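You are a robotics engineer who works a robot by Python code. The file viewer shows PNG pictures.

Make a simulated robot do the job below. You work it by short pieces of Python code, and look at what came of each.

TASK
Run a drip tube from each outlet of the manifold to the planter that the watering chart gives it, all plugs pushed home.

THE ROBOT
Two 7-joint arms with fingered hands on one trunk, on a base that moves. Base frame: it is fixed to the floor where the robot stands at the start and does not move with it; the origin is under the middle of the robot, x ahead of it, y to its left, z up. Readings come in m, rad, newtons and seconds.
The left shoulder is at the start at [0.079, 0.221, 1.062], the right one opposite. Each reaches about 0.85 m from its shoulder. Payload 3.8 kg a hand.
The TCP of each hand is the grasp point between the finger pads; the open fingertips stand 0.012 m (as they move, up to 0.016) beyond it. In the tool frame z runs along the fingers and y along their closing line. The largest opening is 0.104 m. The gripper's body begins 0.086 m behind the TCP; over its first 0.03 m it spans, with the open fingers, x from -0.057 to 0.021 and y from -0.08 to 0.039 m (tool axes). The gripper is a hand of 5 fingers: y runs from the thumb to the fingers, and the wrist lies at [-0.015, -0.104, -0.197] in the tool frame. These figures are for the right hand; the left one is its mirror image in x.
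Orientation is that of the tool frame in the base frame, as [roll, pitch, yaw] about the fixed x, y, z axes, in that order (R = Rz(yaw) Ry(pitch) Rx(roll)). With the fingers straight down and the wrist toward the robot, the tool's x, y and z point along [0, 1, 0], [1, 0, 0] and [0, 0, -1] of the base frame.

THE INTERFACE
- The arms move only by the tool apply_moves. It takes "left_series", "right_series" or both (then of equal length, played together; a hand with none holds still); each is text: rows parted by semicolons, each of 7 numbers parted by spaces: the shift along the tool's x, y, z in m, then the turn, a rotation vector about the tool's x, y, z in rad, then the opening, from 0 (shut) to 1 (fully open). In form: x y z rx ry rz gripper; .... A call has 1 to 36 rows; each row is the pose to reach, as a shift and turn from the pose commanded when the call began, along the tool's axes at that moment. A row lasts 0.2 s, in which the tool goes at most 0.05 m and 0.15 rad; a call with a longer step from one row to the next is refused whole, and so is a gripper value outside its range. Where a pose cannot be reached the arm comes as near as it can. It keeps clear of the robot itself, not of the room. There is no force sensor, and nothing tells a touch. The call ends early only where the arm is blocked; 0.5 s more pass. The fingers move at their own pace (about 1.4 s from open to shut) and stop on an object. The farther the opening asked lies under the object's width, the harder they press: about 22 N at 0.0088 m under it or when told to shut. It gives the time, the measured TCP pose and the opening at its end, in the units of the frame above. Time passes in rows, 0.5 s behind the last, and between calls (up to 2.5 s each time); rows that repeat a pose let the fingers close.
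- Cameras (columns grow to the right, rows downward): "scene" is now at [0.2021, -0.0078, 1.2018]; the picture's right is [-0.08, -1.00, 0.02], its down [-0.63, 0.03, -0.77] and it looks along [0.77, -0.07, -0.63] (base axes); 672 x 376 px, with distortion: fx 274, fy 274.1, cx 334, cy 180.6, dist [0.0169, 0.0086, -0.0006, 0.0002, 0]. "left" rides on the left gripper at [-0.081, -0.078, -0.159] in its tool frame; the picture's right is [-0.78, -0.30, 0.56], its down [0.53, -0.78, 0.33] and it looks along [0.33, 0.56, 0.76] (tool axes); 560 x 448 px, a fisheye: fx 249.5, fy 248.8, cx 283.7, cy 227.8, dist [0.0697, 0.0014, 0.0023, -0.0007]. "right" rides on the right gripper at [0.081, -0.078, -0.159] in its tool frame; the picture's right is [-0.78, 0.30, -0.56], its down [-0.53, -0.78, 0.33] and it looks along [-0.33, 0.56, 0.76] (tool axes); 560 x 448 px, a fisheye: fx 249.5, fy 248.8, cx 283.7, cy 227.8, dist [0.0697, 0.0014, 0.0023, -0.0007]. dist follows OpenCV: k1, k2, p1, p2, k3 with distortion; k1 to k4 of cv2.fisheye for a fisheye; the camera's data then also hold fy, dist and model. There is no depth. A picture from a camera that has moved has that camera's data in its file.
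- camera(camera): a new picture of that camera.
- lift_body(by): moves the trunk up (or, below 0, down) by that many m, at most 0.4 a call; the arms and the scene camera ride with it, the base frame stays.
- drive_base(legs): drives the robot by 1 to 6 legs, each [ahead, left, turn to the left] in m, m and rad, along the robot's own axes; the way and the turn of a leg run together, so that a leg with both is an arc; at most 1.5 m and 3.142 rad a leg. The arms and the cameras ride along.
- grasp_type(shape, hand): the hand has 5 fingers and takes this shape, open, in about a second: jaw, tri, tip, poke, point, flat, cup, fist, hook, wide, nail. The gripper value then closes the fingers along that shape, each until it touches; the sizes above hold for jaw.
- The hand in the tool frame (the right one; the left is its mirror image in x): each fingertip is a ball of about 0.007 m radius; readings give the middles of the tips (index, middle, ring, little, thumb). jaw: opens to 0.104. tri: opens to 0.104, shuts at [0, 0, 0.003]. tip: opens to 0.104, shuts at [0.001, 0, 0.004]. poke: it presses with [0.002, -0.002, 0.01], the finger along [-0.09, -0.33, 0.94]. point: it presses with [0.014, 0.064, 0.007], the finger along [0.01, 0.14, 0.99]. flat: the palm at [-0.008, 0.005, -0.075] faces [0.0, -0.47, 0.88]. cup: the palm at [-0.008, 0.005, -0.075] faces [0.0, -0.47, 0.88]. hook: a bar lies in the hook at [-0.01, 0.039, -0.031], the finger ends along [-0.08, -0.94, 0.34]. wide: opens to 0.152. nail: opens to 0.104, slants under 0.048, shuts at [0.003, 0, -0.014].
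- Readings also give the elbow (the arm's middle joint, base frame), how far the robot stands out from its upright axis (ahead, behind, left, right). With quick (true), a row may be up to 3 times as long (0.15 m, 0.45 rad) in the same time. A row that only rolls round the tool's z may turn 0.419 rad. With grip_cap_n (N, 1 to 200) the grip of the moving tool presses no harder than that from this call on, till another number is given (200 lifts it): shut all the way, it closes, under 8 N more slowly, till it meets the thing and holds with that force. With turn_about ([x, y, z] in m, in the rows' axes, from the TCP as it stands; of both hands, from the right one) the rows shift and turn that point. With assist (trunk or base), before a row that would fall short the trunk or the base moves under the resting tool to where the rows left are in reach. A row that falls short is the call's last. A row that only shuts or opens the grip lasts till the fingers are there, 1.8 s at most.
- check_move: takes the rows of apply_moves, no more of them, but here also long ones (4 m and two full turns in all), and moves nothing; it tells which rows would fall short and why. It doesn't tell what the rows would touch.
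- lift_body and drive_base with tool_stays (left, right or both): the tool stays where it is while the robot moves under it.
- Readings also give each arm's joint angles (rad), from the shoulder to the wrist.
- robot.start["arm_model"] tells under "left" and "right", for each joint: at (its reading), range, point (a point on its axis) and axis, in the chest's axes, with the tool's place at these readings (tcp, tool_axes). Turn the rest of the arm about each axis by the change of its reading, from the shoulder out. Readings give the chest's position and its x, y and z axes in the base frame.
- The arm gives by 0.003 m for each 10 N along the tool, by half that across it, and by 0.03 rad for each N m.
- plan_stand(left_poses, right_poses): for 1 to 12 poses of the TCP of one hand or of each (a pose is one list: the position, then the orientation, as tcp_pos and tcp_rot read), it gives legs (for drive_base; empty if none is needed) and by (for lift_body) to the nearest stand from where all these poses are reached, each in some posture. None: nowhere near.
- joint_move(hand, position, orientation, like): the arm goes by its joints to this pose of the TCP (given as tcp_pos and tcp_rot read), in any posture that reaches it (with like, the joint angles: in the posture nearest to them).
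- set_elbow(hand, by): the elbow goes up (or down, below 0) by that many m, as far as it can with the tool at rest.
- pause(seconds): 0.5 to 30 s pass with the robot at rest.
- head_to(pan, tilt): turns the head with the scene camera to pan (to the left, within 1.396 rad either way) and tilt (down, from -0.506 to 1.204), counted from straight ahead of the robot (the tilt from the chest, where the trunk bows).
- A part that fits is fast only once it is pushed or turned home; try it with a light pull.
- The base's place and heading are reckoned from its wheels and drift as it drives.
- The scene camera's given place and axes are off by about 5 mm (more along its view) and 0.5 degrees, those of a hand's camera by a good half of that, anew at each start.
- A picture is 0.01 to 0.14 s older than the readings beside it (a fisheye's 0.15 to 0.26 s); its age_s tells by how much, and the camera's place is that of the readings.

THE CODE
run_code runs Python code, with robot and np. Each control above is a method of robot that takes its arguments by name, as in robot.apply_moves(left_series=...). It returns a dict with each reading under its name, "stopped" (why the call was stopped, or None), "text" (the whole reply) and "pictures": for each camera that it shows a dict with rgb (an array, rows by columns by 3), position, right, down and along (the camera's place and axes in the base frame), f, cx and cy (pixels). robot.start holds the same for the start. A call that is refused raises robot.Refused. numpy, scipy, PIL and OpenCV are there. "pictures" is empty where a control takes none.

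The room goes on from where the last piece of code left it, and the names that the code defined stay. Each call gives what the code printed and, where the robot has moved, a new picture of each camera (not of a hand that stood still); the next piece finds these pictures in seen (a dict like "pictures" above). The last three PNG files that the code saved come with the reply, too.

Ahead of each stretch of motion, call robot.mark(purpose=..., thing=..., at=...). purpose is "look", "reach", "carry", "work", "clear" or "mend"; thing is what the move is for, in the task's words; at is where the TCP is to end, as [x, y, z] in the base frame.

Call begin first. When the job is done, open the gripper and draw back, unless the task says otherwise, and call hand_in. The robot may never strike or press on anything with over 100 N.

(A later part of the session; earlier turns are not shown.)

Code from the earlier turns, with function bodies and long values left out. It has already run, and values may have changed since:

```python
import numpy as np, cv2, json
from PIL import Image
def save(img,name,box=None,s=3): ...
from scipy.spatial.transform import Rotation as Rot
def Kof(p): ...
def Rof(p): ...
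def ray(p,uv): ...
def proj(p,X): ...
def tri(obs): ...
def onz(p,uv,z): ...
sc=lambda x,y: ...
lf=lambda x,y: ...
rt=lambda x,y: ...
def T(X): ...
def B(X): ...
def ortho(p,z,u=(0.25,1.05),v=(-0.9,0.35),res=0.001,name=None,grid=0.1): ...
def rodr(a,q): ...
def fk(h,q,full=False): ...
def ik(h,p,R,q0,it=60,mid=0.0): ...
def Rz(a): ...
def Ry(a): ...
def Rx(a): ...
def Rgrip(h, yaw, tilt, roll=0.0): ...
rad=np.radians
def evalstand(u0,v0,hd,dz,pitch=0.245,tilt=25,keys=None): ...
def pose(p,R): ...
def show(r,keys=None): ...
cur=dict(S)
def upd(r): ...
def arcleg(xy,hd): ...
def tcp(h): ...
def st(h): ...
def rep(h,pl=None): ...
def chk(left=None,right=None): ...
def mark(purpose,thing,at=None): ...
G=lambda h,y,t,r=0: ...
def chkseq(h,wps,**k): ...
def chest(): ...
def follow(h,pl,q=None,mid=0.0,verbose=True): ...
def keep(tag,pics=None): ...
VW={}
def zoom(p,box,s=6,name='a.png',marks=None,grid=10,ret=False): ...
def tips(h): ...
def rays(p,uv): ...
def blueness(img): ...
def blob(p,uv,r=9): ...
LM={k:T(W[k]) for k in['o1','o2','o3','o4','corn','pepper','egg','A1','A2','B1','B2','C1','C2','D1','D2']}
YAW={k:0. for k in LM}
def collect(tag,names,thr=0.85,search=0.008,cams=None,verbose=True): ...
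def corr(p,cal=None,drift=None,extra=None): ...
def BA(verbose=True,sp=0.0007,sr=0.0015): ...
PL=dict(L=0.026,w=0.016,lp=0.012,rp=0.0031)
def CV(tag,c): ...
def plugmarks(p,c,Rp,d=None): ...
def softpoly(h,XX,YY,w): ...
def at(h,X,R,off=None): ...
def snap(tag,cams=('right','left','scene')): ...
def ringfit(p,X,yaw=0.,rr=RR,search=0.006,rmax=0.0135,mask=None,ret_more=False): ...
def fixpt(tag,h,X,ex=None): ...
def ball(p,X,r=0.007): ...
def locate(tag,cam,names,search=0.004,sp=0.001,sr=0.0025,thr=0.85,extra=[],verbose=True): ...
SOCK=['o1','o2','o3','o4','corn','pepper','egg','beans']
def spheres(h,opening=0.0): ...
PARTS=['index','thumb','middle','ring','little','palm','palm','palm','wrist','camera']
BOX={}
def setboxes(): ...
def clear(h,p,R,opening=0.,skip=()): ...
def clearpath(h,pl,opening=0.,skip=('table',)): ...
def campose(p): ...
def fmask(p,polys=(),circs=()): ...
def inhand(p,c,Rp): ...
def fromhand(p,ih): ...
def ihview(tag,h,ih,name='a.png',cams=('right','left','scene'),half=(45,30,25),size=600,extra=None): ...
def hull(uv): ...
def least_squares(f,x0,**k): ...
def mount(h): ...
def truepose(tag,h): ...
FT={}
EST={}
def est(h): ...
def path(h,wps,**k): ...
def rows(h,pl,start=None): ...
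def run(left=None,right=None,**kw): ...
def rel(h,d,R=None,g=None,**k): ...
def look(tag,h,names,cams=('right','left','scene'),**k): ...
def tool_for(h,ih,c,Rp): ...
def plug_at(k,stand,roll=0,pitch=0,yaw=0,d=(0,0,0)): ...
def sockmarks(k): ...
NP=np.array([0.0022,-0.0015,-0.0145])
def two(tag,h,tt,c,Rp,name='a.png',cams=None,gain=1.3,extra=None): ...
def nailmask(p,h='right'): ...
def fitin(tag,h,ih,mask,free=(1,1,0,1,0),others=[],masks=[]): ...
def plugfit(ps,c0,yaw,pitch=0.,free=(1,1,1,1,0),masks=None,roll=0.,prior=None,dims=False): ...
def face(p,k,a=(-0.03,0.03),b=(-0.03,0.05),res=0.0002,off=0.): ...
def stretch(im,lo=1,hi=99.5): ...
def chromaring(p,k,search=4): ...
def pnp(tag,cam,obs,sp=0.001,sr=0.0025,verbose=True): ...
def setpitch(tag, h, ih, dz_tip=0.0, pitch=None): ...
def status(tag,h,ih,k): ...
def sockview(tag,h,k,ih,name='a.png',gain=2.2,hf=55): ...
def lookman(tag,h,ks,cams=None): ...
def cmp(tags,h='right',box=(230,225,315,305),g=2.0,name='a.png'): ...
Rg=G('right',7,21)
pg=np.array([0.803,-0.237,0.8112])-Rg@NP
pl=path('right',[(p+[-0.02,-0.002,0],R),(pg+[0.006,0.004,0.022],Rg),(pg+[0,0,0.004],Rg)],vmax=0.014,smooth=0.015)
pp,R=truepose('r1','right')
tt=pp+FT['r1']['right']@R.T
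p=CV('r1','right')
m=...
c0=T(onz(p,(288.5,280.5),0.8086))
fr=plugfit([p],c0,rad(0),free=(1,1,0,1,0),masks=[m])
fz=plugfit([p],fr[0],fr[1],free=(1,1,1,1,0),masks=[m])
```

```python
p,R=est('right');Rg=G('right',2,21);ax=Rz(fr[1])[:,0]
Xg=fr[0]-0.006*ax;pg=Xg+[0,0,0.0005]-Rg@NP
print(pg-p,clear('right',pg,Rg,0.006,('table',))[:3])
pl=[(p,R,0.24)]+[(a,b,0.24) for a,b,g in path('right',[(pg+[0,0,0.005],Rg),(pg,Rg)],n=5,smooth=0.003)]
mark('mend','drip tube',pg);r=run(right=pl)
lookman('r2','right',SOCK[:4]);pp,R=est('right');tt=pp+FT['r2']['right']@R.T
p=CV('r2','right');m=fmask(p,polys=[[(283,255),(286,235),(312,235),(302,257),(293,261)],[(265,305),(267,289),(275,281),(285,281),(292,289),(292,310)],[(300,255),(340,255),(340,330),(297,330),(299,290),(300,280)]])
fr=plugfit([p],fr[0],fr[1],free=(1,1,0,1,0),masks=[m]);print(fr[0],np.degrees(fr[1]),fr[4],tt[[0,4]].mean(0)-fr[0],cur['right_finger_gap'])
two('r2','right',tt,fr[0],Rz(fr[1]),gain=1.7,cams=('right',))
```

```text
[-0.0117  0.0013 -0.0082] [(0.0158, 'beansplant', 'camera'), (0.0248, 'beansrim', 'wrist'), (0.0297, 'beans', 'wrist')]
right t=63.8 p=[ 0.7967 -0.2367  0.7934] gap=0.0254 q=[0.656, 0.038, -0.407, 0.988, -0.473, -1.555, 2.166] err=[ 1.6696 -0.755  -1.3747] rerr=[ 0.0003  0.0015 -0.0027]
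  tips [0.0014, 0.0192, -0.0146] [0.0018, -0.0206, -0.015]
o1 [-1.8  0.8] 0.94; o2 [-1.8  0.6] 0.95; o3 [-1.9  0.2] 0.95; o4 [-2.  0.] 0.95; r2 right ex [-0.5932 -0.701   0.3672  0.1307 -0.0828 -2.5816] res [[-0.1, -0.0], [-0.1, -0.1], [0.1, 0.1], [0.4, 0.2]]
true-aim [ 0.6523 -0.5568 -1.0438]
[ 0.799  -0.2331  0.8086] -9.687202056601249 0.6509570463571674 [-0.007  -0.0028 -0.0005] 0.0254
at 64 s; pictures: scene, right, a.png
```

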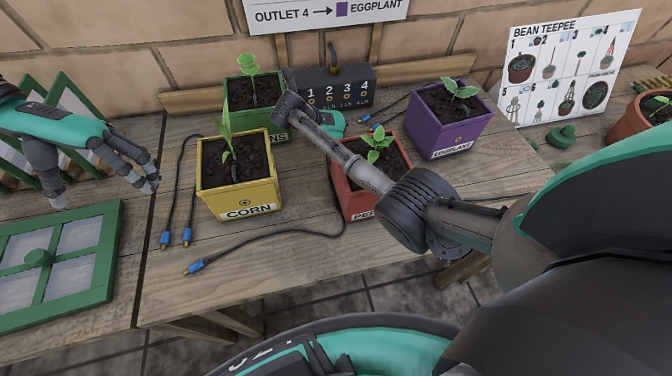

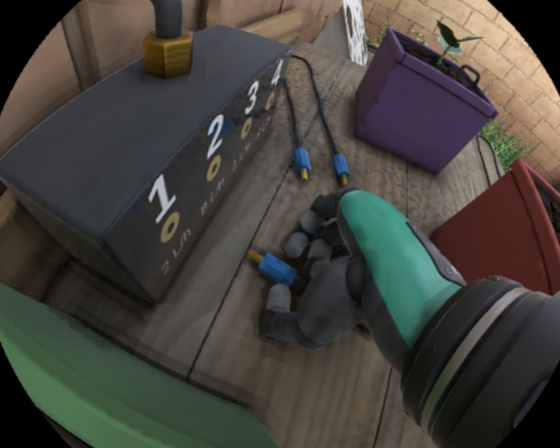

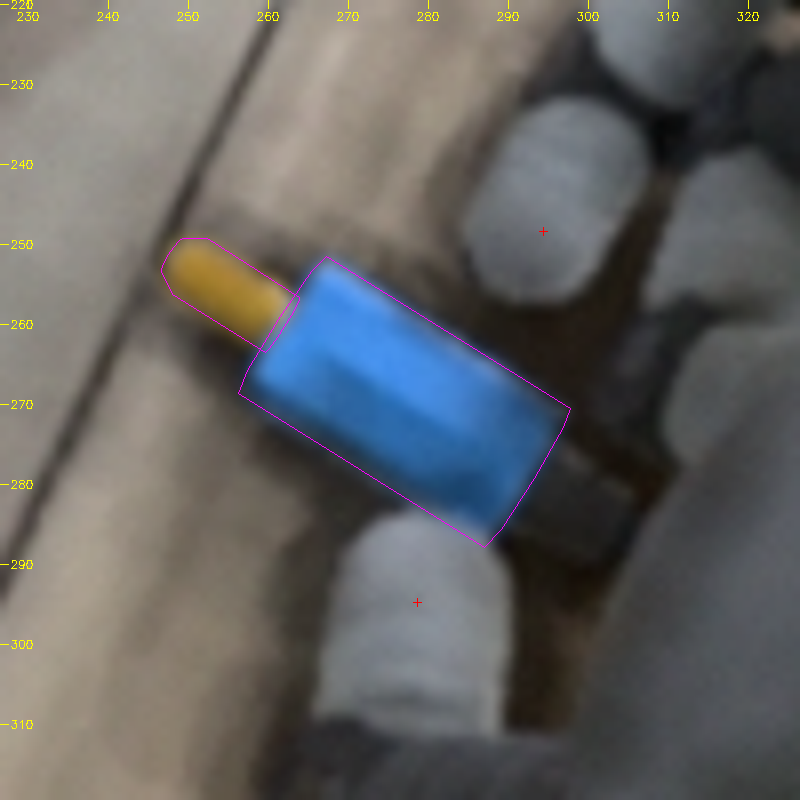

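```python
fz=plugfit([CV('r2','right')],fr[0],fr[1],free=(1,1,1,1,0),masks=[m]);print('r2',fz[0],fz[4])
mt=fmask(p,circs=[(267,300,13),(283,253,11),(322,300,28)])
for t,c0,mm in(('g4',LM['B1b'],mt),('g5',LM['B1b'],mt),('g2',LM['B1'],mt),('g1',LM['B2'],None),('h1',LM['B2'],None)):
    f=plugfit([CV(t,'right')],c0,rad(82),free=(1,1,1,1,0),masks=[mm]);print(t,f[0],round(f[4],2))
# table height from the plank seam and D plugs, seen from near and far
for k in('D1','D2'):
    ps=[CV(t,'right') for t in('r2','r1','n6','n1','stand2')]+[CV('n6','scene')]*(k=='D1')
    if k=='D2': ps=[ps[0]]+ps[2:]
    f=plugfit(ps,LM[k],rad(114));print(k,f[0],np.degrees(f[1]),LM[k])
    for q in ps: print('   ',q['tag'],q['cam'],np.round(proj(q,B(plugfit([q],f[0],f[1],free=(1,1,0,0,0))[0]))-proj(q,B(f[0])),1))
```

```text
r2 [ 0.7989 -0.234   0.8068] 0.6380128729148101
g4 [ 0.5095 -0.0914  0.8125] 0.61
g5 [ 0.5097 -0.0915  0.8117] 0.62
g2 [ 0.5091 -0.0912  0.8114] 0.61
g1 [ 0.4665 -0.0855  0.8143] 0.61
h1 [ 0.4663 -0.0849  0.8208] 0.6
D1 [ 0.8164 -0.3549  0.806 ] 113.80049769484337 [ 0.8148 -0.3551  0.8089]
    r2 right [0.1 0.2]
    r1 right [-0.1 -0.2]
    n6 right [-0.2 -0. ]
    n1 right [ 0.2 -0.1]
    stand2 right [-0.6  0.2]
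    n6 scene [0.1 0. ]
D2 [ 0.7759 -0.3719  0.8064] 112.78606642311625 [ 0.7747 -0.3724  0.8087]
    r2 right [0. 0.]
    n6 right [-0.1 -0.1]
    n1 right [-0. -0.]
    stand2 right [0.  0.2]
at 64 s; pictures: none, as the robot has not moved
```

```python
fr=plugfit([CV('r2','right')],np.r_[fr[0][:2],0.8063],fr[1],free=(1,1,0,1,0),masks=[m]);print(fr[0],np.degrees(fr[1]))
Rg=G('right',-8,21);ax=Rz(fr[1])[:,0];NP=np.array([0.0022,-0.0012,-0.0145])
pg=fr[0]-0.0055*ax+[0,0,0.0003]-Rg@NP
print(pg-est('right')[0],clear('right',pg,Rg,0.006,('table',))[:3])
pl=path('right',[(pg,Rg)],n=3)+[(pg,Rg,0.0)]
mark('mend','drip tube',pg);r=run(right=pl,grip_cap_n=7)
lookman('r3','right',SOCK[:4]);pp,R=est('right');tt=pp+FT['r3']['right']@R.T
def nailmask(p,h='right'):
    return fmask(p,polys=[[(280,262),(283,240),(312,240),(300,264),(292,270),(284,268)],[(267,300),(268,281),(276,272),(287,272),(295,281),(295,310)],[(303,255),(340,255),(340,330),(297,330),(299,290),(303,280)]])
f3=plugfit([CV('r3','right')],fr[0],fr[1],free=(1,1,0,1,0),masks=[nailmask(p)]);print(f3[0],np.degrees(f3[1]),f3[4],tt[[0,4]].mean(0)-f3[0],cur['right_finger_gap'])
IH=inhand(CV('r3','right'),f3[0],Rz(f3[1]));IH=fitin('r3','right',IH,nailmask(p))
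two('r3','right',tt,f3[0],Rz(f3[1]),gain=1.7,cams=('right',))
```

```text
[ 0.7989 -0.2342  0.8063] -9.550032487486453
[ 0.0007  0.0016 -0.0015] [(0.0064, 'beansrim', 'wrist'), (0.0113, 'beans', 'wrist'), (0.0188, 'beansplant', 'camera')]
right t=65.7 p=[ 0.7976 -0.2349  0.7936] gap=0.0122 q=[0.761, -0.033, -0.372, 0.791, -0.504, -1.595, 2.318] err=[ 1.2077 -0.004   1.3253] rerr=[0.0006 0.0004 0.0059]
  tips [0.0036, 0.0109, -0.0139] [0.0026, -0.016, -0.0153]
o1 [-3.9  1.8] 0.93; o2 [-3.9  1.6] 0.93; o3 [-3.9  1.6] 0.93; o4 [-3.5  0.6] 0.94; r3 right ex [-1.5262 -1.3247  0.9689 -0.8644  0.3241 -3.2535] res [[-0.2, 0.1], [-0.0, -0.0], [0.3, -0.4], [0.3, 0.4]]
true-aim [0.1806 0.8728 1.4038]
[ 0.7991 -0.2337  0.8063] -7.722274583822575 0.6279529530044583 [-0.0045  0.0025  0.0021] 0.0122
plug [ 0.7991 -0.2337  0.8063] yaw -7.7 pitch 0.0 rms 0.62 shift [ 0.0001 -0.0037  0.    ] dyaw 0.0 px c [278.5342 268.1576] tip [246.9714 255.5271]
at 66 s; pictures: scene, right, a.png
```

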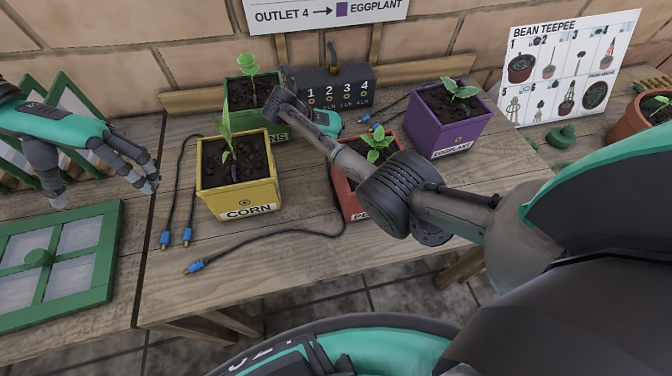

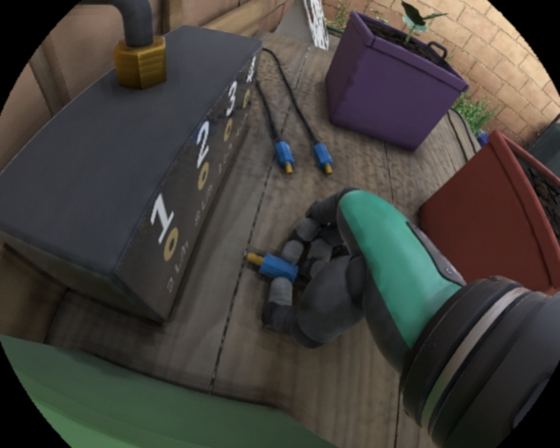

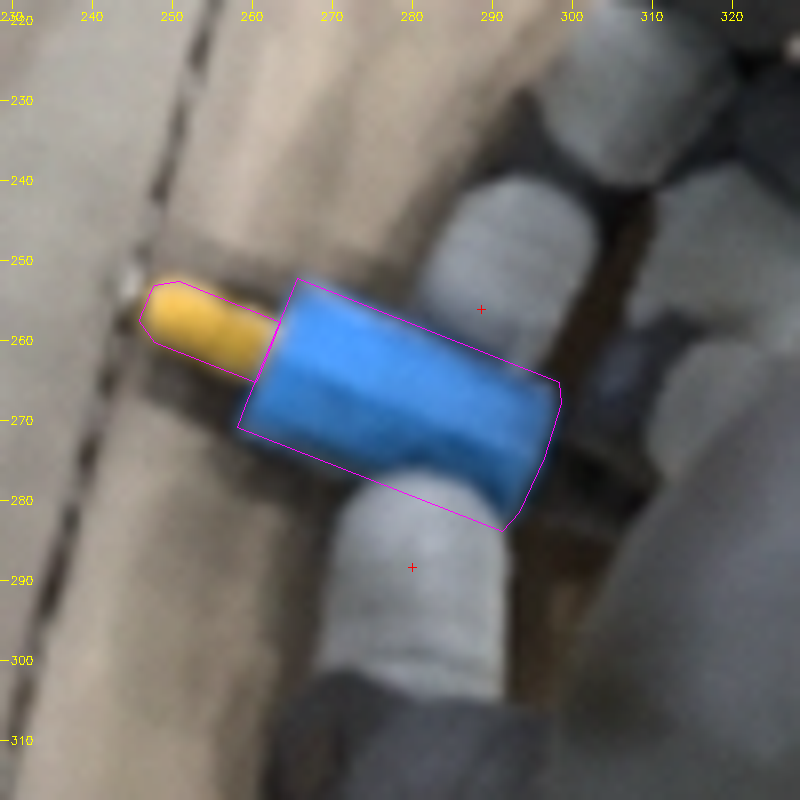

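```python
p=CV('r3','right')
m3=fmask(p,polys=[[(281,257),(283,238),(312,238),(300,262),(292,262)],[(267,300),(268,282),(276,274),(287,274),(295,283),(295,310)],[(301,255),(340,255),(340,330),(297,330),(299,290),(301,280)]])
fz=plugfit([p],f3[0],f3[1],free=(1,1,1,1,0),masks=[m3]);print('size',fz[0],np.degrees(fz[1]),fz[4],tt[[0,4]].mean(0)-fz[0])
fz2=plugfit([p],fz[0],fz[1],free=(1,1,1,1,1),masks=[m3]);print('size+pitch',fz2[0],np.degrees(fz2[1:3]),fz2[4])
# visibility of a point from a camera, against boxes and the right hand's capsules
def blocked(X,C,hand=None,skipd=0.006):
    d=C-X;L=np.linalg.norm(d);ts=np.arange(skipd,min(L,0.4),0.003);Q=X+np.outer(ts,d/L);best=(9,'')
    for k,(c,e,y) in BOX.items():
        if k in('man','table','wall') or k in NOBLK: continue
        q=np.abs((Q-c)@Rz(y))-e;dd=(np.linalg.norm(np.maximum(q,0),axis=1)+np.minimum(q.max(1),0)).min();best=min(best,(dd,k))
    if hand:
        h,pp,R=hand;s=spheres(h);Xs=pp+s[:,:3]@R.T;D=np.linalg.norm(Q[:,None]-Xs[None],axis=2)-s[:,3];i=np.unravel_index(D.argmin(),D.shape);best=min(best,(D[i],PARTS[int(s[i[1],4])]))
    return best
NOBLK=()
BOX['beansplant']=(np.array([0.848,-0.07,0.993]),np.array([0.045,0.025,0.01]),0)
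IHs=inhand(p,fz[0],Rz(fz[1]))
for roll in(10,25):
    pt,Rt=tool_for('right',IHs,*plug_at('o1',0.006,roll=roll));tipx=LM['o1']-[0.006,0,0];print('roll',roll,clear('right',pt+[0.018,0,0],Rt)[:3])
    for el in(30,38,44,50):
        print(el,[(az,'%.0f'%(1000*min(blocked(x,x+0.4*np.array([-np.cos(rad(el))*np.cos(rad(az)),np.cos(rad(el))*np.sin(rad(az)),np.sin(rad(el))]),('right',pt,Rt)) for x in(tipx,LM['o1']))[0])) for az in(20,30,40,50,60,70,80)])
```

```text
size [ 0.7993 -0.2332  0.8072] -8.57126021454141 0.6278749247797835 [-0.0046  0.002   0.0013]
size+pitch [ 0.7992 -0.2335  0.8066] [-7.4315 -2.3518] 0.6217972101760306
roll 10 [(0.0102, 'man', 'index'), (0.022, 'beansrim', 'wrist'), (0.0258, 'beans', 'wrist')]
30 [(20, '0'), (30, '-9'), (40, '-7'), (50, '-18'), (60, '-12'), (70, '-15'), (80, '-16')]
38 [(20, '-8'), (30, '-8'), (40, '-3'), (50, '0'), (60, '-4'), (70, '-7'), (80, '-7')]
44 [(20, '-22'), (30, '-13'), (40, '-1'), (50, '8'), (60, '5'), (70, '-9'), (80, '-9')]
50 [(20, '-31'), (30, '-29'), (40, '-13'), (50, '9'), (60, '6'), (70, '-1'), (80, '-4')]
roll 25 [(0.0102, 'man', 'index'), (0.0342, 'table', 'index'), (0.0365, 'beans', 'thumb')]
30 [(20, '-4'), (30, '-6'), (40, '-7'), (50, '-18'), (60, '-12'), (70, '-15'), (80, '-16')]
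38 [(20, '-8'), (30, '-6'), (40, '-1'), (50, '0'), (60, '-4'), (70, '-7'), (80, '-7')]
44 [(20, '-9'), (30, '-4'), (40, '3'), (50, '8'), (60, '5'), (70, '-9'), (80, '-9')]
50 [(20, '-6'), (30, '1'), (40, '6'), (50, '11'), (60, '6'), (70, '-1'), (80, '-4')]
at 66 s; pictures: none, as the robot has not moved
```

```python
IH=inhand(p,fz[0]+(T(p['position'])-fz[0])*0.006,Rz(fz[1]))
pt,Rt=tool_for('right',IH,*plug_at('o1',0.012,roll=14))
pp,R=est('right')
n=12
prr=path('right',[(pp+[0,-0.001,0.018],R),(pt+[-0.012,-0.008,-0.008],Rt),(pt,Rt)],n=n,smooth=0.008)
RL=G('left',-110,0)
def hand_for_cam(h,C,R): return np.array(C)-R@np.array([-0.081 if h=='left' else 0.081,-0.078,-0.159])
pL=hand_for_cam('left',[0.70,-0.003,1.135],RL);print(pL)
pll=path('left',[([0.67,0.135,1.04],G('left',-145,12)),(pL,RL)],n=n)
print(min(clear('right',p_,R_,0.0,('table',))[0] for p_,R_,g in prr),min(clear('left',p_,R_,0.05,('table',))[0] for p_,R_,g in pll));chk(left=pll,right=prr)
mark('carry','drip tube',pt);r=run(left=pll,right=prr)
lookman('j1','right',SOCK[:4],cams=('right','left'))
IH=fitin('j1','right',IH,m3);status('j1','right',IH,'o1')
p=CV('j1','left');c,Rp=fromhand(CV('j1','right'),IH);u=np.round(proj(p,B(LM['o1']))).astype(int)
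zoom(dict(p,rgb=np.clip(p['rgb']*1.6,0,255).astype(np.uint8)),(u[0]-50,u[1]-50,u[0]+60,u[1]+50),9,'b.png',marks=plugmarks(p,c,Rp)+sockmarks('o1')(p));cmp(['r3','j1'],box=(230,225,320,305))
```

```text
[0.801  0.0464 0.976 ]
(0.0068, 'beansrim', 'wrist') (0.0539, 'beansplant', 'index')
every row is in reach
left fingertips at the last pose, as now bent (base frame): [[0.832, 0.184, 0.971], [0.835, 0.201, 0.97], [0.839, 0.217, 0.974], [0.838, 0.233, 0.993], [0.717, 0.208, 0.972]]
right fingertips at the last pose, as now bent (base frame): [[0.85, -0.058, 0.849], [0.825, -0.055, 0.878], [0.807, -0.057, 0.881], [0.794, -0.059, 0.883], [0.843, -0.033, 0.857]]
left t=68.6 p=[0.7989 0.0447 0.9742] gap=0.1037 q=[1.222, 0.307, -1.065, 1.129, 0.946, -1.082, 0.178] err=[-2.112  -1.7108 -1.8   ] rerr=[ 0.0011  0.0002 -0.0016]
  tips [-0.0061, 0.0589, 0.0025] [-0.0001, -0.0585, 0.0015]
right t=68.6 p=[ 0.8227 -0.2069  0.8378] gap=0.0084 q=[0.735, 0.03, -0.305, 1.035, -0.297, -1.559, 2.114] err=[-1.8515  0.9915 -1.7288] rerr=[-0.0027 -0.0042  0.0007]
  tips [0.0029, 0.0111, -0.0142] [0.0037, -0.0137, -0.0149]
o1 [-2.1 -1.2] 0.8; o2 [-2.2 -0.8] 0.88; o3 [-2.5 -0.4] 0.87; o4 [-3.1  0.2] 0.83; j1 right ex [-1.7654  0.3064  1.2151 -1.6884  1.184  -2.3231] res [[-0.2, 0.1], [-0.2, 0.1], [0.0, 0.1], [0.7, -0.3]]
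true-aim [-1.3994  1.2441 -1.4054]
plug [ 0.8256 -0.2078  0.8526] yaw -2.0 pitch -0.3 rms 0.64 shift [-0.1013  0.5774  0.    ] dyaw -2.0 px c [278.341 269.159] tip [247.0764 254.8503]
tip-socket mm [-13.7   1.   -1.3] yaw,pitch,roll [-2.  -0.3 13.9]
at 69 s; pictures: scene, right, left, b.png, a.png
```

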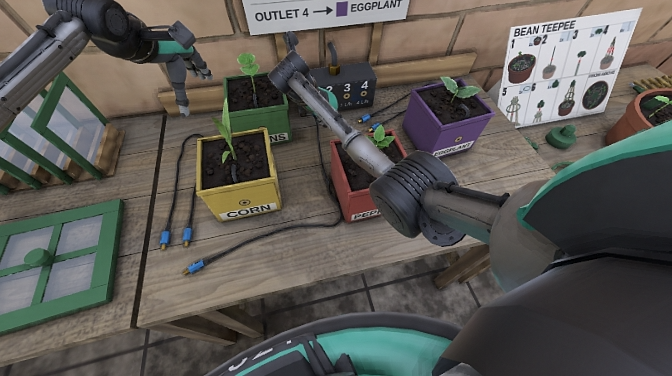

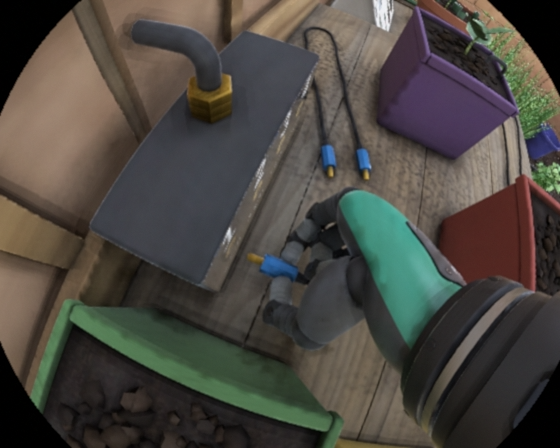

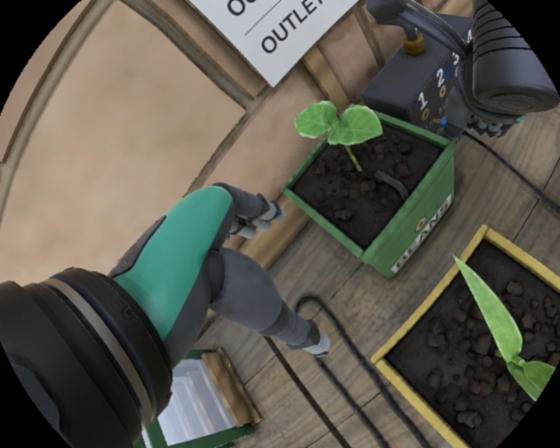

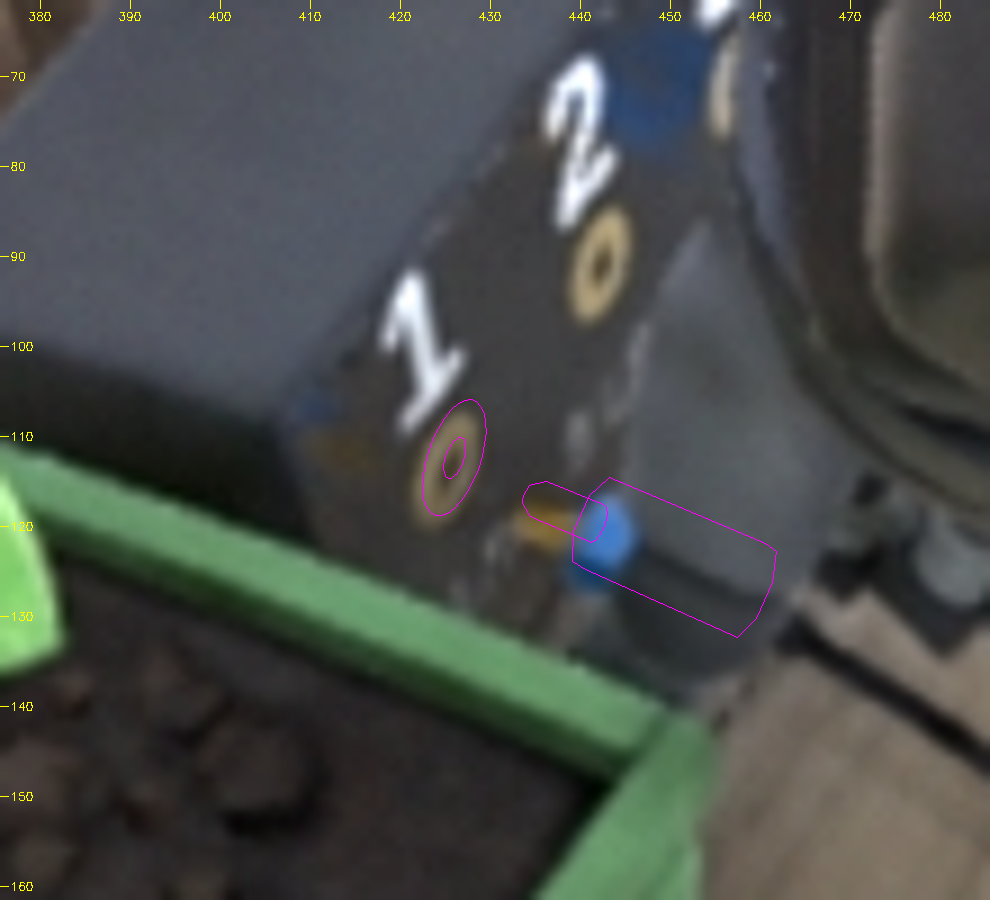

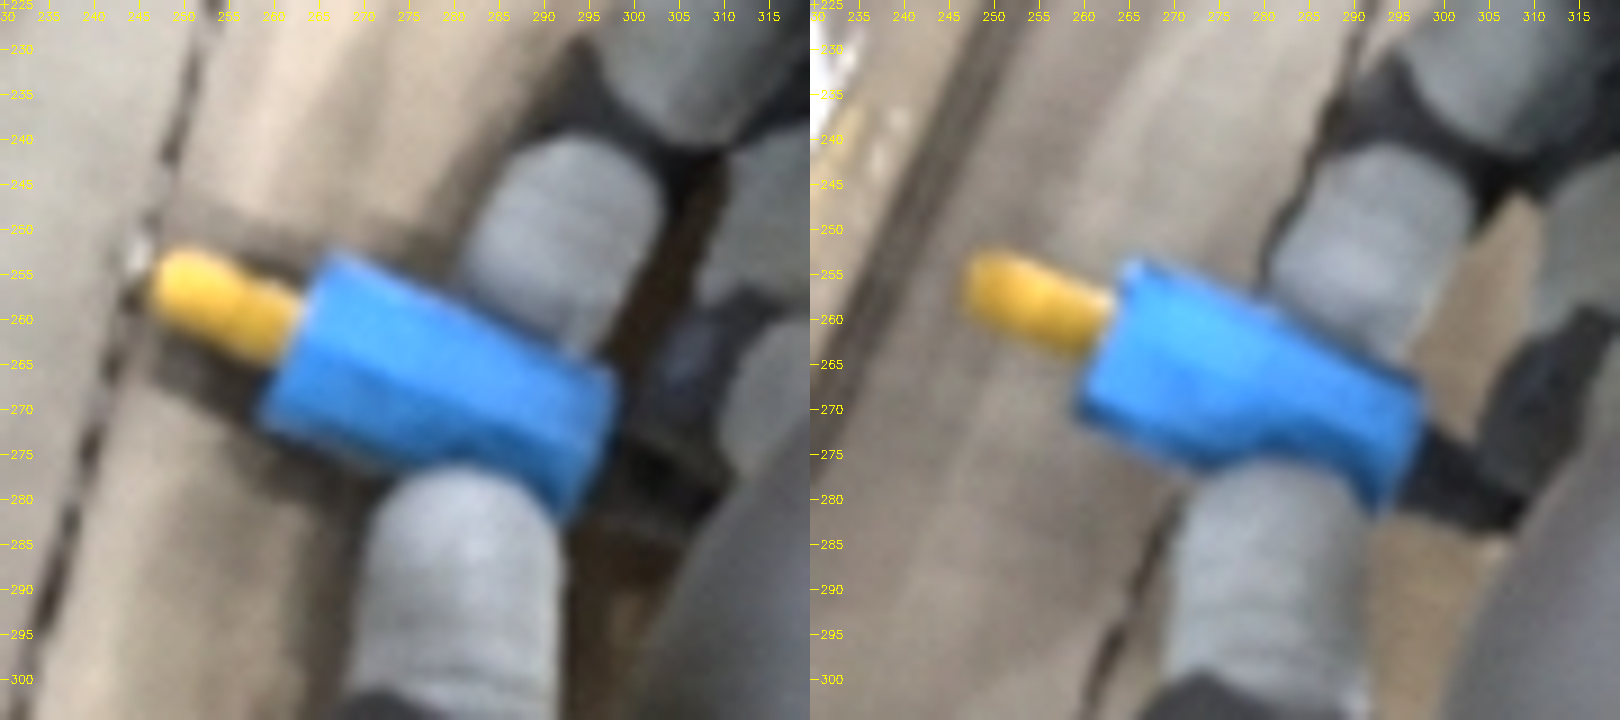

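```python
def pinfit(p,c,Rp,search=4,mask=None):
    # image shift of the pin (and the body's front) against the model
    hb,hp=plugmarks(p,c,Rp);ss=3;x0,y0=np.floor(hp.min(0)).astype(int)-search-5;x1,y1=np.ceil(hp.max(0)).astype(int)+search+6
    XX,YY=np.meshgrid(x0+(np.arange((x1-x0)*ss)+.5)/ss-.5,y0+(np.arange((y1-y0)*ss)+.5)/ss-.5)
    f=p['rgb'][y0:y1,x0:x1].astype(float);sm=f.sum(-1)+60;y=np.stack([(f[...,2]-f[...,0])/sm*300,(f[...,1]-(f[...,0]+f[...,2])/2)/sm*500,sm/25],-1)
    mb=softpoly(hb,XX,YY,1/ss);mp=softpoly(hp,XX,YY,1/ss)
    if (T(p['position'])-c-Rp[:,0]*PL['L']/2)@Rp[:,0]>0: mb=mb*(1-mp)
    else: mp=mp*(1-mb)
    sg=(0.45 if p['cam']=='scene' else 0.8)*ss;mb=cv2.GaussianBlur(mb,(0,0),sg);mp=cv2.GaussianBlur(mp,(0,0),sg);N0=softpoly(hp,XX,YY,6.)
    def sh(a,d): return cv2.resize(cv2.warpAffine(a,np.array([[1,0,d[0]*ss],[0,1,d[1]*ss]],float),a.shape[::-1],borderMode=cv2.BORDER_REPLICATE),y.shape[1::-1],interpolation=cv2.INTER_AREA)
    def sc_(d,m=None):
        m=(sh(N0,d)>0.02) if m is None else m
        if mask is not None: m=m&mask[y0:y1,x0:x1]
        M=np.c_[sh(mp,d)[m],sh(mb,d)[m],np.ones(m.sum())];co=np.linalg.lstsq(M,y[m],rcond=None)[0]
        return (1-((y[m]-M@co)**2).sum()/((y[m]-y[m].mean(0))**2).sum())-(co[1,0]<0)
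    best=max(((sc_((i,j)),i,j) for i in range(-search,search+1) for j in range(-search,search+1)));m=sh(N0,best[1:])>0.02
    for s_ in(0.5,0.25,0.12,0.06): best=max(((sc_((best[1]+i*s_,best[2]+j*s_),m),best[1]+i*s_,best[2]+j*s_) for i in(-1,0,1) for j in(-1,0,1)))
    return proj(p,B(c+Rp[:,0]*0.019))+best[1:],best[0]
def ringobs(tag,cam,ks,thr=0.8):
    obs=[];p=corr(VW[tag][cam])
    for k in ks:
        f=ringfit(p,LM[k],YAW[k],search=0.006)
        if f is not None: print(k,np.round(f[0]-proj(p,B(LM[k])),1),round(f[1],2),end='; ')
        if f is not None and f[1]>thr: obs.append((k,f[0],0.25))
    return obs
def stereo(tag,h,o,ih,k,keep_center=0.5,masks=(None,None)):
    c,Rp=fromhand(CV(tag,h),ih);ob=[]
    for cam,mk in zip((h,o),masks):
        p=CV(tag,cam);uv,q=pinfit(p,c,Rp,mask=mk);ob.append((p,uv));print(cam,'pin',np.round(uv,2),'shift',np.round(uv-proj(p,B(c+Rp[:,0]*0.019)),1),round(q,2))
    X,e_=tri(ob);X=T(X)
    o_,d_=ray(*ob[0]);X=T(o_+d_*((B(X)-o_)@d_));dX=X-(c+Rp[:,0]*0.019);print('pin moved',dX*1000,e_)
    c2=c+dX*keep_center;a=(X-c2)/np.linalg.norm(X-c2);e=Rot.from_matrix(Rp).as_euler('ZYX');Rn=Rz(np.arctan2(a[1],a[0]))@Ry(-np.arcsin(a[2]))@Rx(e[2])
    ih=inhand(CV(tag,h),X-0.019*a,Rn);status(tag,h,ih,k);return ih
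pnp('j1','left',ringobs('j1','left',['o1','o2','beans']))
IH0=inhand(CV('r3','right'),fz[0]+(T(CV('r3','right')['position'])-fz[0])*0.006,Rz(fz[1]))
print(pinfit(CV('r3','right'),*fromhand(CV('r3','right'),IH0)))
IH=stereo('j1','right','left',IH0,'o1',keep_center=1.0)
def oview(tag,h,o,k,ih,name='a.png',g=1.8):
    c,Rp=fromhand(CV(tag,h),ih);ims=[]
    for cam,hf in((h,44),(o,27)):
        p=CV(tag,cam);u=np.round(proj(p,B(c+0.018*Rp[:,0]))).astype(int);q=dict(p,rgb=np.clip(p['rgb']*g,0,255).astype(np.uint8));box=(u[0]-hf,u[1]-hf,u[0]+hf,u[1]+hf);s=616//(2*hf)+(cam!=h)
        ims.append(np.vstack([cv2.resize(zoom(q,box,s,marks=mk,ret=True),(616,616)) for mk in(plugmarks(p,c,Rp)+sockmarks(k)(p),None)]))
    Image.fromarray(np.hstack(ims)).save(name)
oview('j1','right','left','o1',IH)
```

```text
o1 [-0.8  1.2] 0.85; o2 [-0.7  1.5] 0.98; beans [-1.4  1.5] 0.93; j1 left ex [ 0.0874 -1.3701  0.1703 -2.5836 -0.4173 -0.1695] res [[-0.0, 0.1], [-0.1, -0.2], [0.1, -0.0]]
(array([254.3086, 258.5672]), np.float64(0.9656605417852521))
right pin [254.43 258.5 ] shift [0.1 0.1] 0.97
left pin [437.26 120.26] shift [0.1 0.8] 0.98
pin moved [-0.0217 -0.2601 -1.7255] [array([-0.1,  0. ]), array([ 0.1, -0. ])]
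tip-socket mm [-13.6   1.   -3. ] yaw,pitch,roll [ 0.  -0.3 13.9]
at 69 s; pictures: a.png
```

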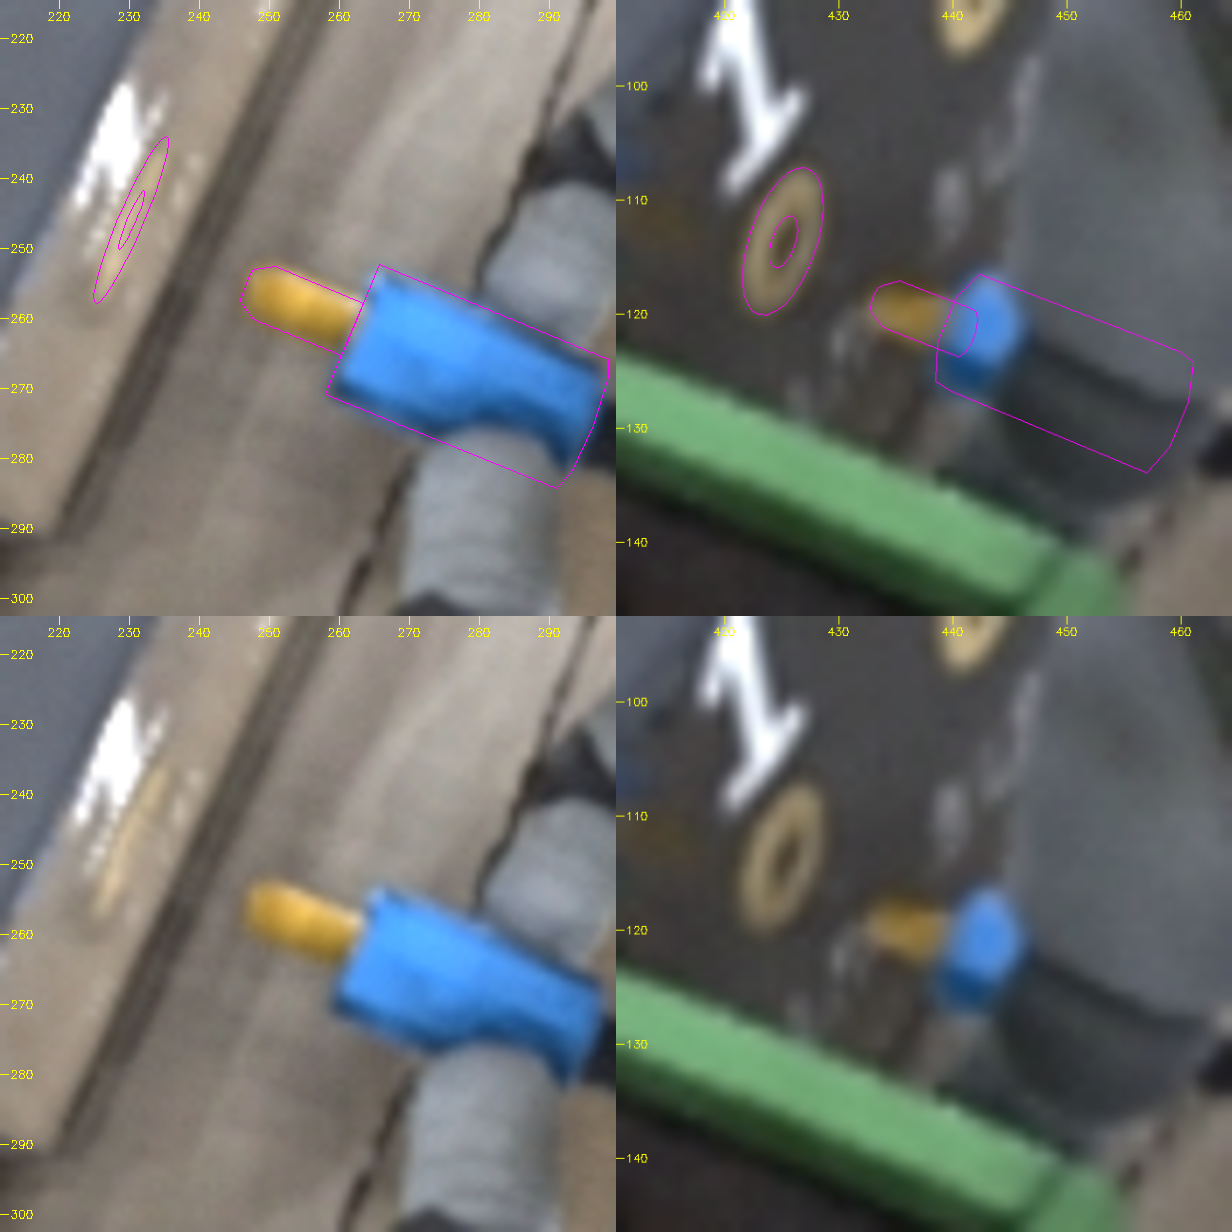

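```python
pl=rel('right',[0.0106,-0.001,0.003],n=4)
mark('carry','drip tube',pl[-1][0]);r=run(right=pl)
lookman('j2','right',SOCK[:4],cams=('right','left'))
pnp('j2','left',ringobs('j2','left',['o1','o2','beans']))
IH=stereo('j2','right','left',IH,'o1',keep_center=1.0);oview('j2','right','left','o1',IH)
```

```text
right t=69.9 p=[ 0.8345 -0.2086  0.8419] gap=0.0090 q=[0.782, 0.024, -0.298, 0.967, -0.293, -1.536, 2.11] err=[ 0.7388 -0.9686  0.7767] rerr=[-0.0002  0.0006  0.0004]
  tips [0.0029, 0.0111, -0.0142] [0.0037, -0.0137, -0.0149]
o1 [-3.   2.4] 0.25; o2 [-0.9  0.1] 0.71; o3 [-1.   0.2] 0.7; o4 [-2.1 -0.5] 0.74; j2 right ex [-0.5226 -0.2386  0.4363 -0.2025  0.3019 -2.7929] res [[-0.3, -0.1], [-0.2, -0.2], [0.9, 0.5]]
true-aim [ 0.8944 -0.9653 -0.27  ]
o1 [-0.6  1.3] 0.49; o2 [-3.1  3.9] 0.13; beans [-0.9  1.5] 0.92; j2 left ex [ 0.4515 -1.2935  0.075  -1.631  -0.4441 -0.7887] res [[0.1, -0.1]]
right pin [254.8  258.38] shift [ 0.4 -0.1] 0.97
left pin [429.63 114.02] shift [-1.1 -0.9] 0.96
pin moved [-0.2944  0.3487  2.8526] [array([-0.8,  0.3]), array([ 0.4, -0.2])]
tip-socket mm [-2.4 -0.6  2.5] yaw,pitch,roll [ 0.  -0.2 13.9]
at 70 s; pictures: scene, right, a.png
```

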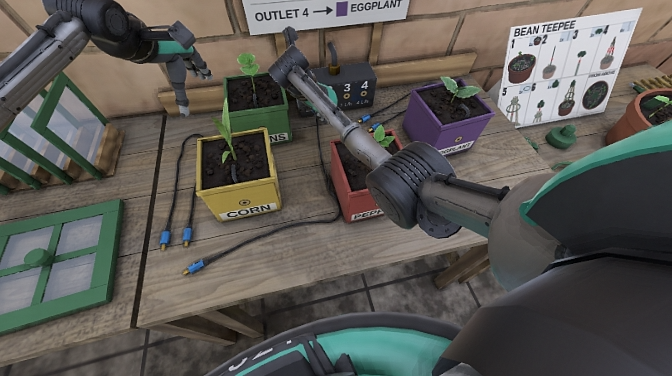

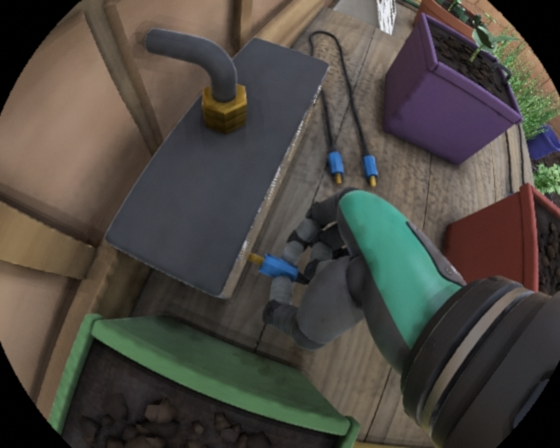

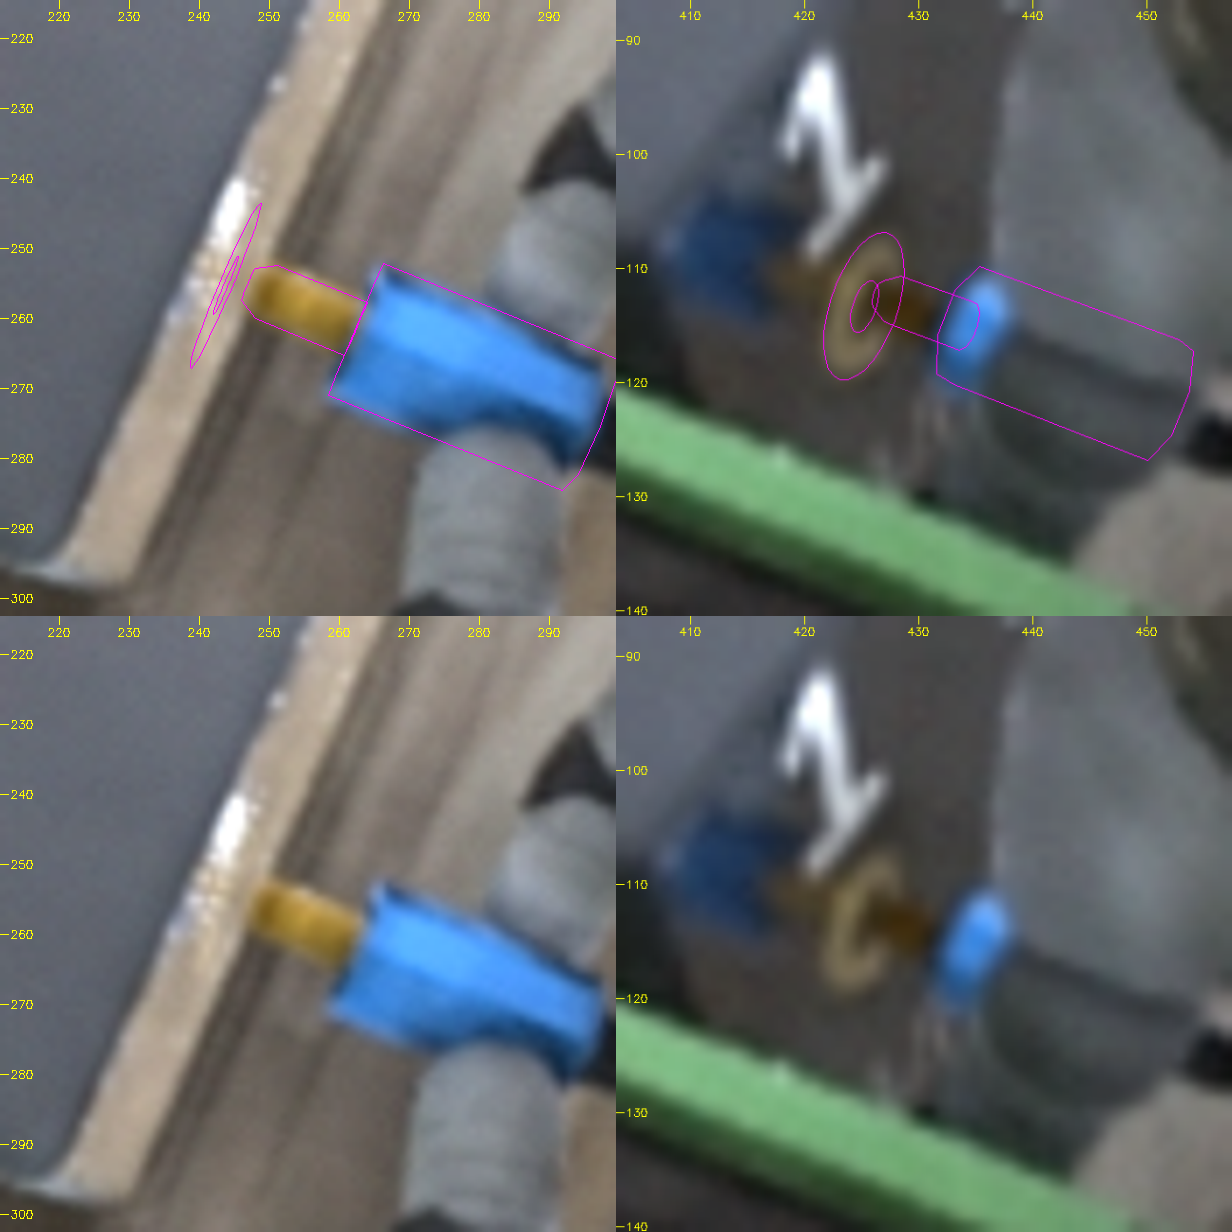

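```python
def track(pa,pb,uv,guess=(0,0),half=(6,6),search=4,feat='gray',up=8):
    F=lambda im:{'gray':lambda f:f.mean(-1),'blue':lambda f:np.clip((f[...,2]-f[...,0])/(f.sum(-1)+40),0.03,0.25)}[feat](im.astype(np.float32))
    def cut(im,c,hx,hy):
        xs=np.arange(-hx*up,hx*up+1)/up+c[0];ys=np.arange(-hy*up,hy*up+1)/up+c[1];X,Y=np.meshgrid(xs,ys);return cv2.remap(F(im).astype(np.float32),X.astype(np.float32),Y.astype(np.float32),cv2.INTER_CUBIC)
    a=cut(pa['rgb'],uv,*half);b=cut(pb['rgb'],np.array(uv)+guess,half[0]+search,half[1]+search);r=cv2.matchTemplate(b,a,cv2.TM_CCOEFF_NORMED);_,mx,_,loc=cv2.minMaxLoc(r)
    return np.array(guess)+np.array(loc)/up-search,mx
a,b=VW['j1']['left'],VW['j2']['left']
d1=track(a,b,(422,100),half=(6,10));d2=track(a,b,(440.5,122),(-8,-6),half=(4,8),feat='blue');print(d1,d2)
ra,rb=VW['j1']['right'],VW['j2']['right']
print(track(ra,rb,(268,264),half=(14,12),feat='blue'))
pa=CV('j1','left');IHa=stereo('j1','right','left',IH0,'o1',keep_center=1.0);ca,Ra=fromhand(CV('j1','right'),IHa);Xa=ca+0.013*Ra[:,0]
cb,Rb=fromhand(CV('j2','right'),IHa);Xb=cb+0.013*Rb[:,0];print('predicted shift',proj(pa,B(Xb))-proj(pa,B(Xa)),'seen',d2[0]-d1[0],(Xb-Xa)*1000)
X,e_=tri([(CV('j2','right'),proj(CV('j2','right'),B(Xb))),(pa,proj(pa,B(Xa))+d2[0]-d1[0])]);print((T(X)-Xb)*1000,e_);status('j2','right',IHa,'o1')
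```

```text
(array([ 0.125, -0.375]), 0.9685118198394775) (array([-7.75 , -6.375]), 0.9824213981628418)
(array([0., 0.]), 0.9905219674110413)
right pin [254.43 258.5 ] shift [0.1 0.1] 0.97
left pin [437.26 120.26] shift [0.1 0.8] 0.98
pin moved [-0.0217 -0.2601 -1.7255] [array([-0.1,  0. ]), array([ 0.1, -0. ])]
tip-socket mm [-13.6   1.   -3. ] yaw,pitch,roll [ 0.  -0.3 13.9]
predicted shift [-6.856  -5.1045] seen [-7.875 -6.   ] [11.5138 -1.9678  2.706 ]
[0.3149 0.8256 2.7092] [array([-0.6,  0.2]), array([ 0.3, -0.1])]
tip-socket mm [-2.1 -0.9 -0.3] yaw,pitch,roll [ 0.  -0.2 13.9]
at 70 s; pictures: none, as the robot has not moved
```

```python
IH=IHa;p,R=est('right')
pl=[(p+[0.0003,0.0006,-0.0013],R,0.0)]+[(p+[x,0.0006,-0.0013],R,0.0) for x in(0.001,0.003,0.005,0.007)]
mark('work','plug into outlet 1',pl[-1][0]);r=run(right=pl)
snap('j3',('right','left'))
cmp(['j2','j3'],box=(230,225,320,305));cmp(['j2','j3'],h='left',box=(405,90,475,145),name='b.png')
print(track(VW['j2']['right'],VW['j3']['right'],(275,266),half=(20,12),feat='blue'),track(VW['j2']['left'],VW['j3']['left'],(422,100),half=(6,10)))
```

```text
right t=71.6 p=[ 0.8401 -0.2081  0.8389] gap=0.0094 q=[0.81, 0.016, -0.297, 0.911, -0.293, -1.51, 2.115] err=[-1.5673 -0.1775 -0.6534] rerr=[-0.0007 -0.0009  0.0001]
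  tips [0.0039, 0.0083, -0.0149] [0.0037, -0.0137, -0.0149]
(array([0.5, 1. ]), 0.9861171245574951) (array([0., 0.]), 0.9918413162231445)
at 72 s; pictures: scene, right, a.png, b.png
```

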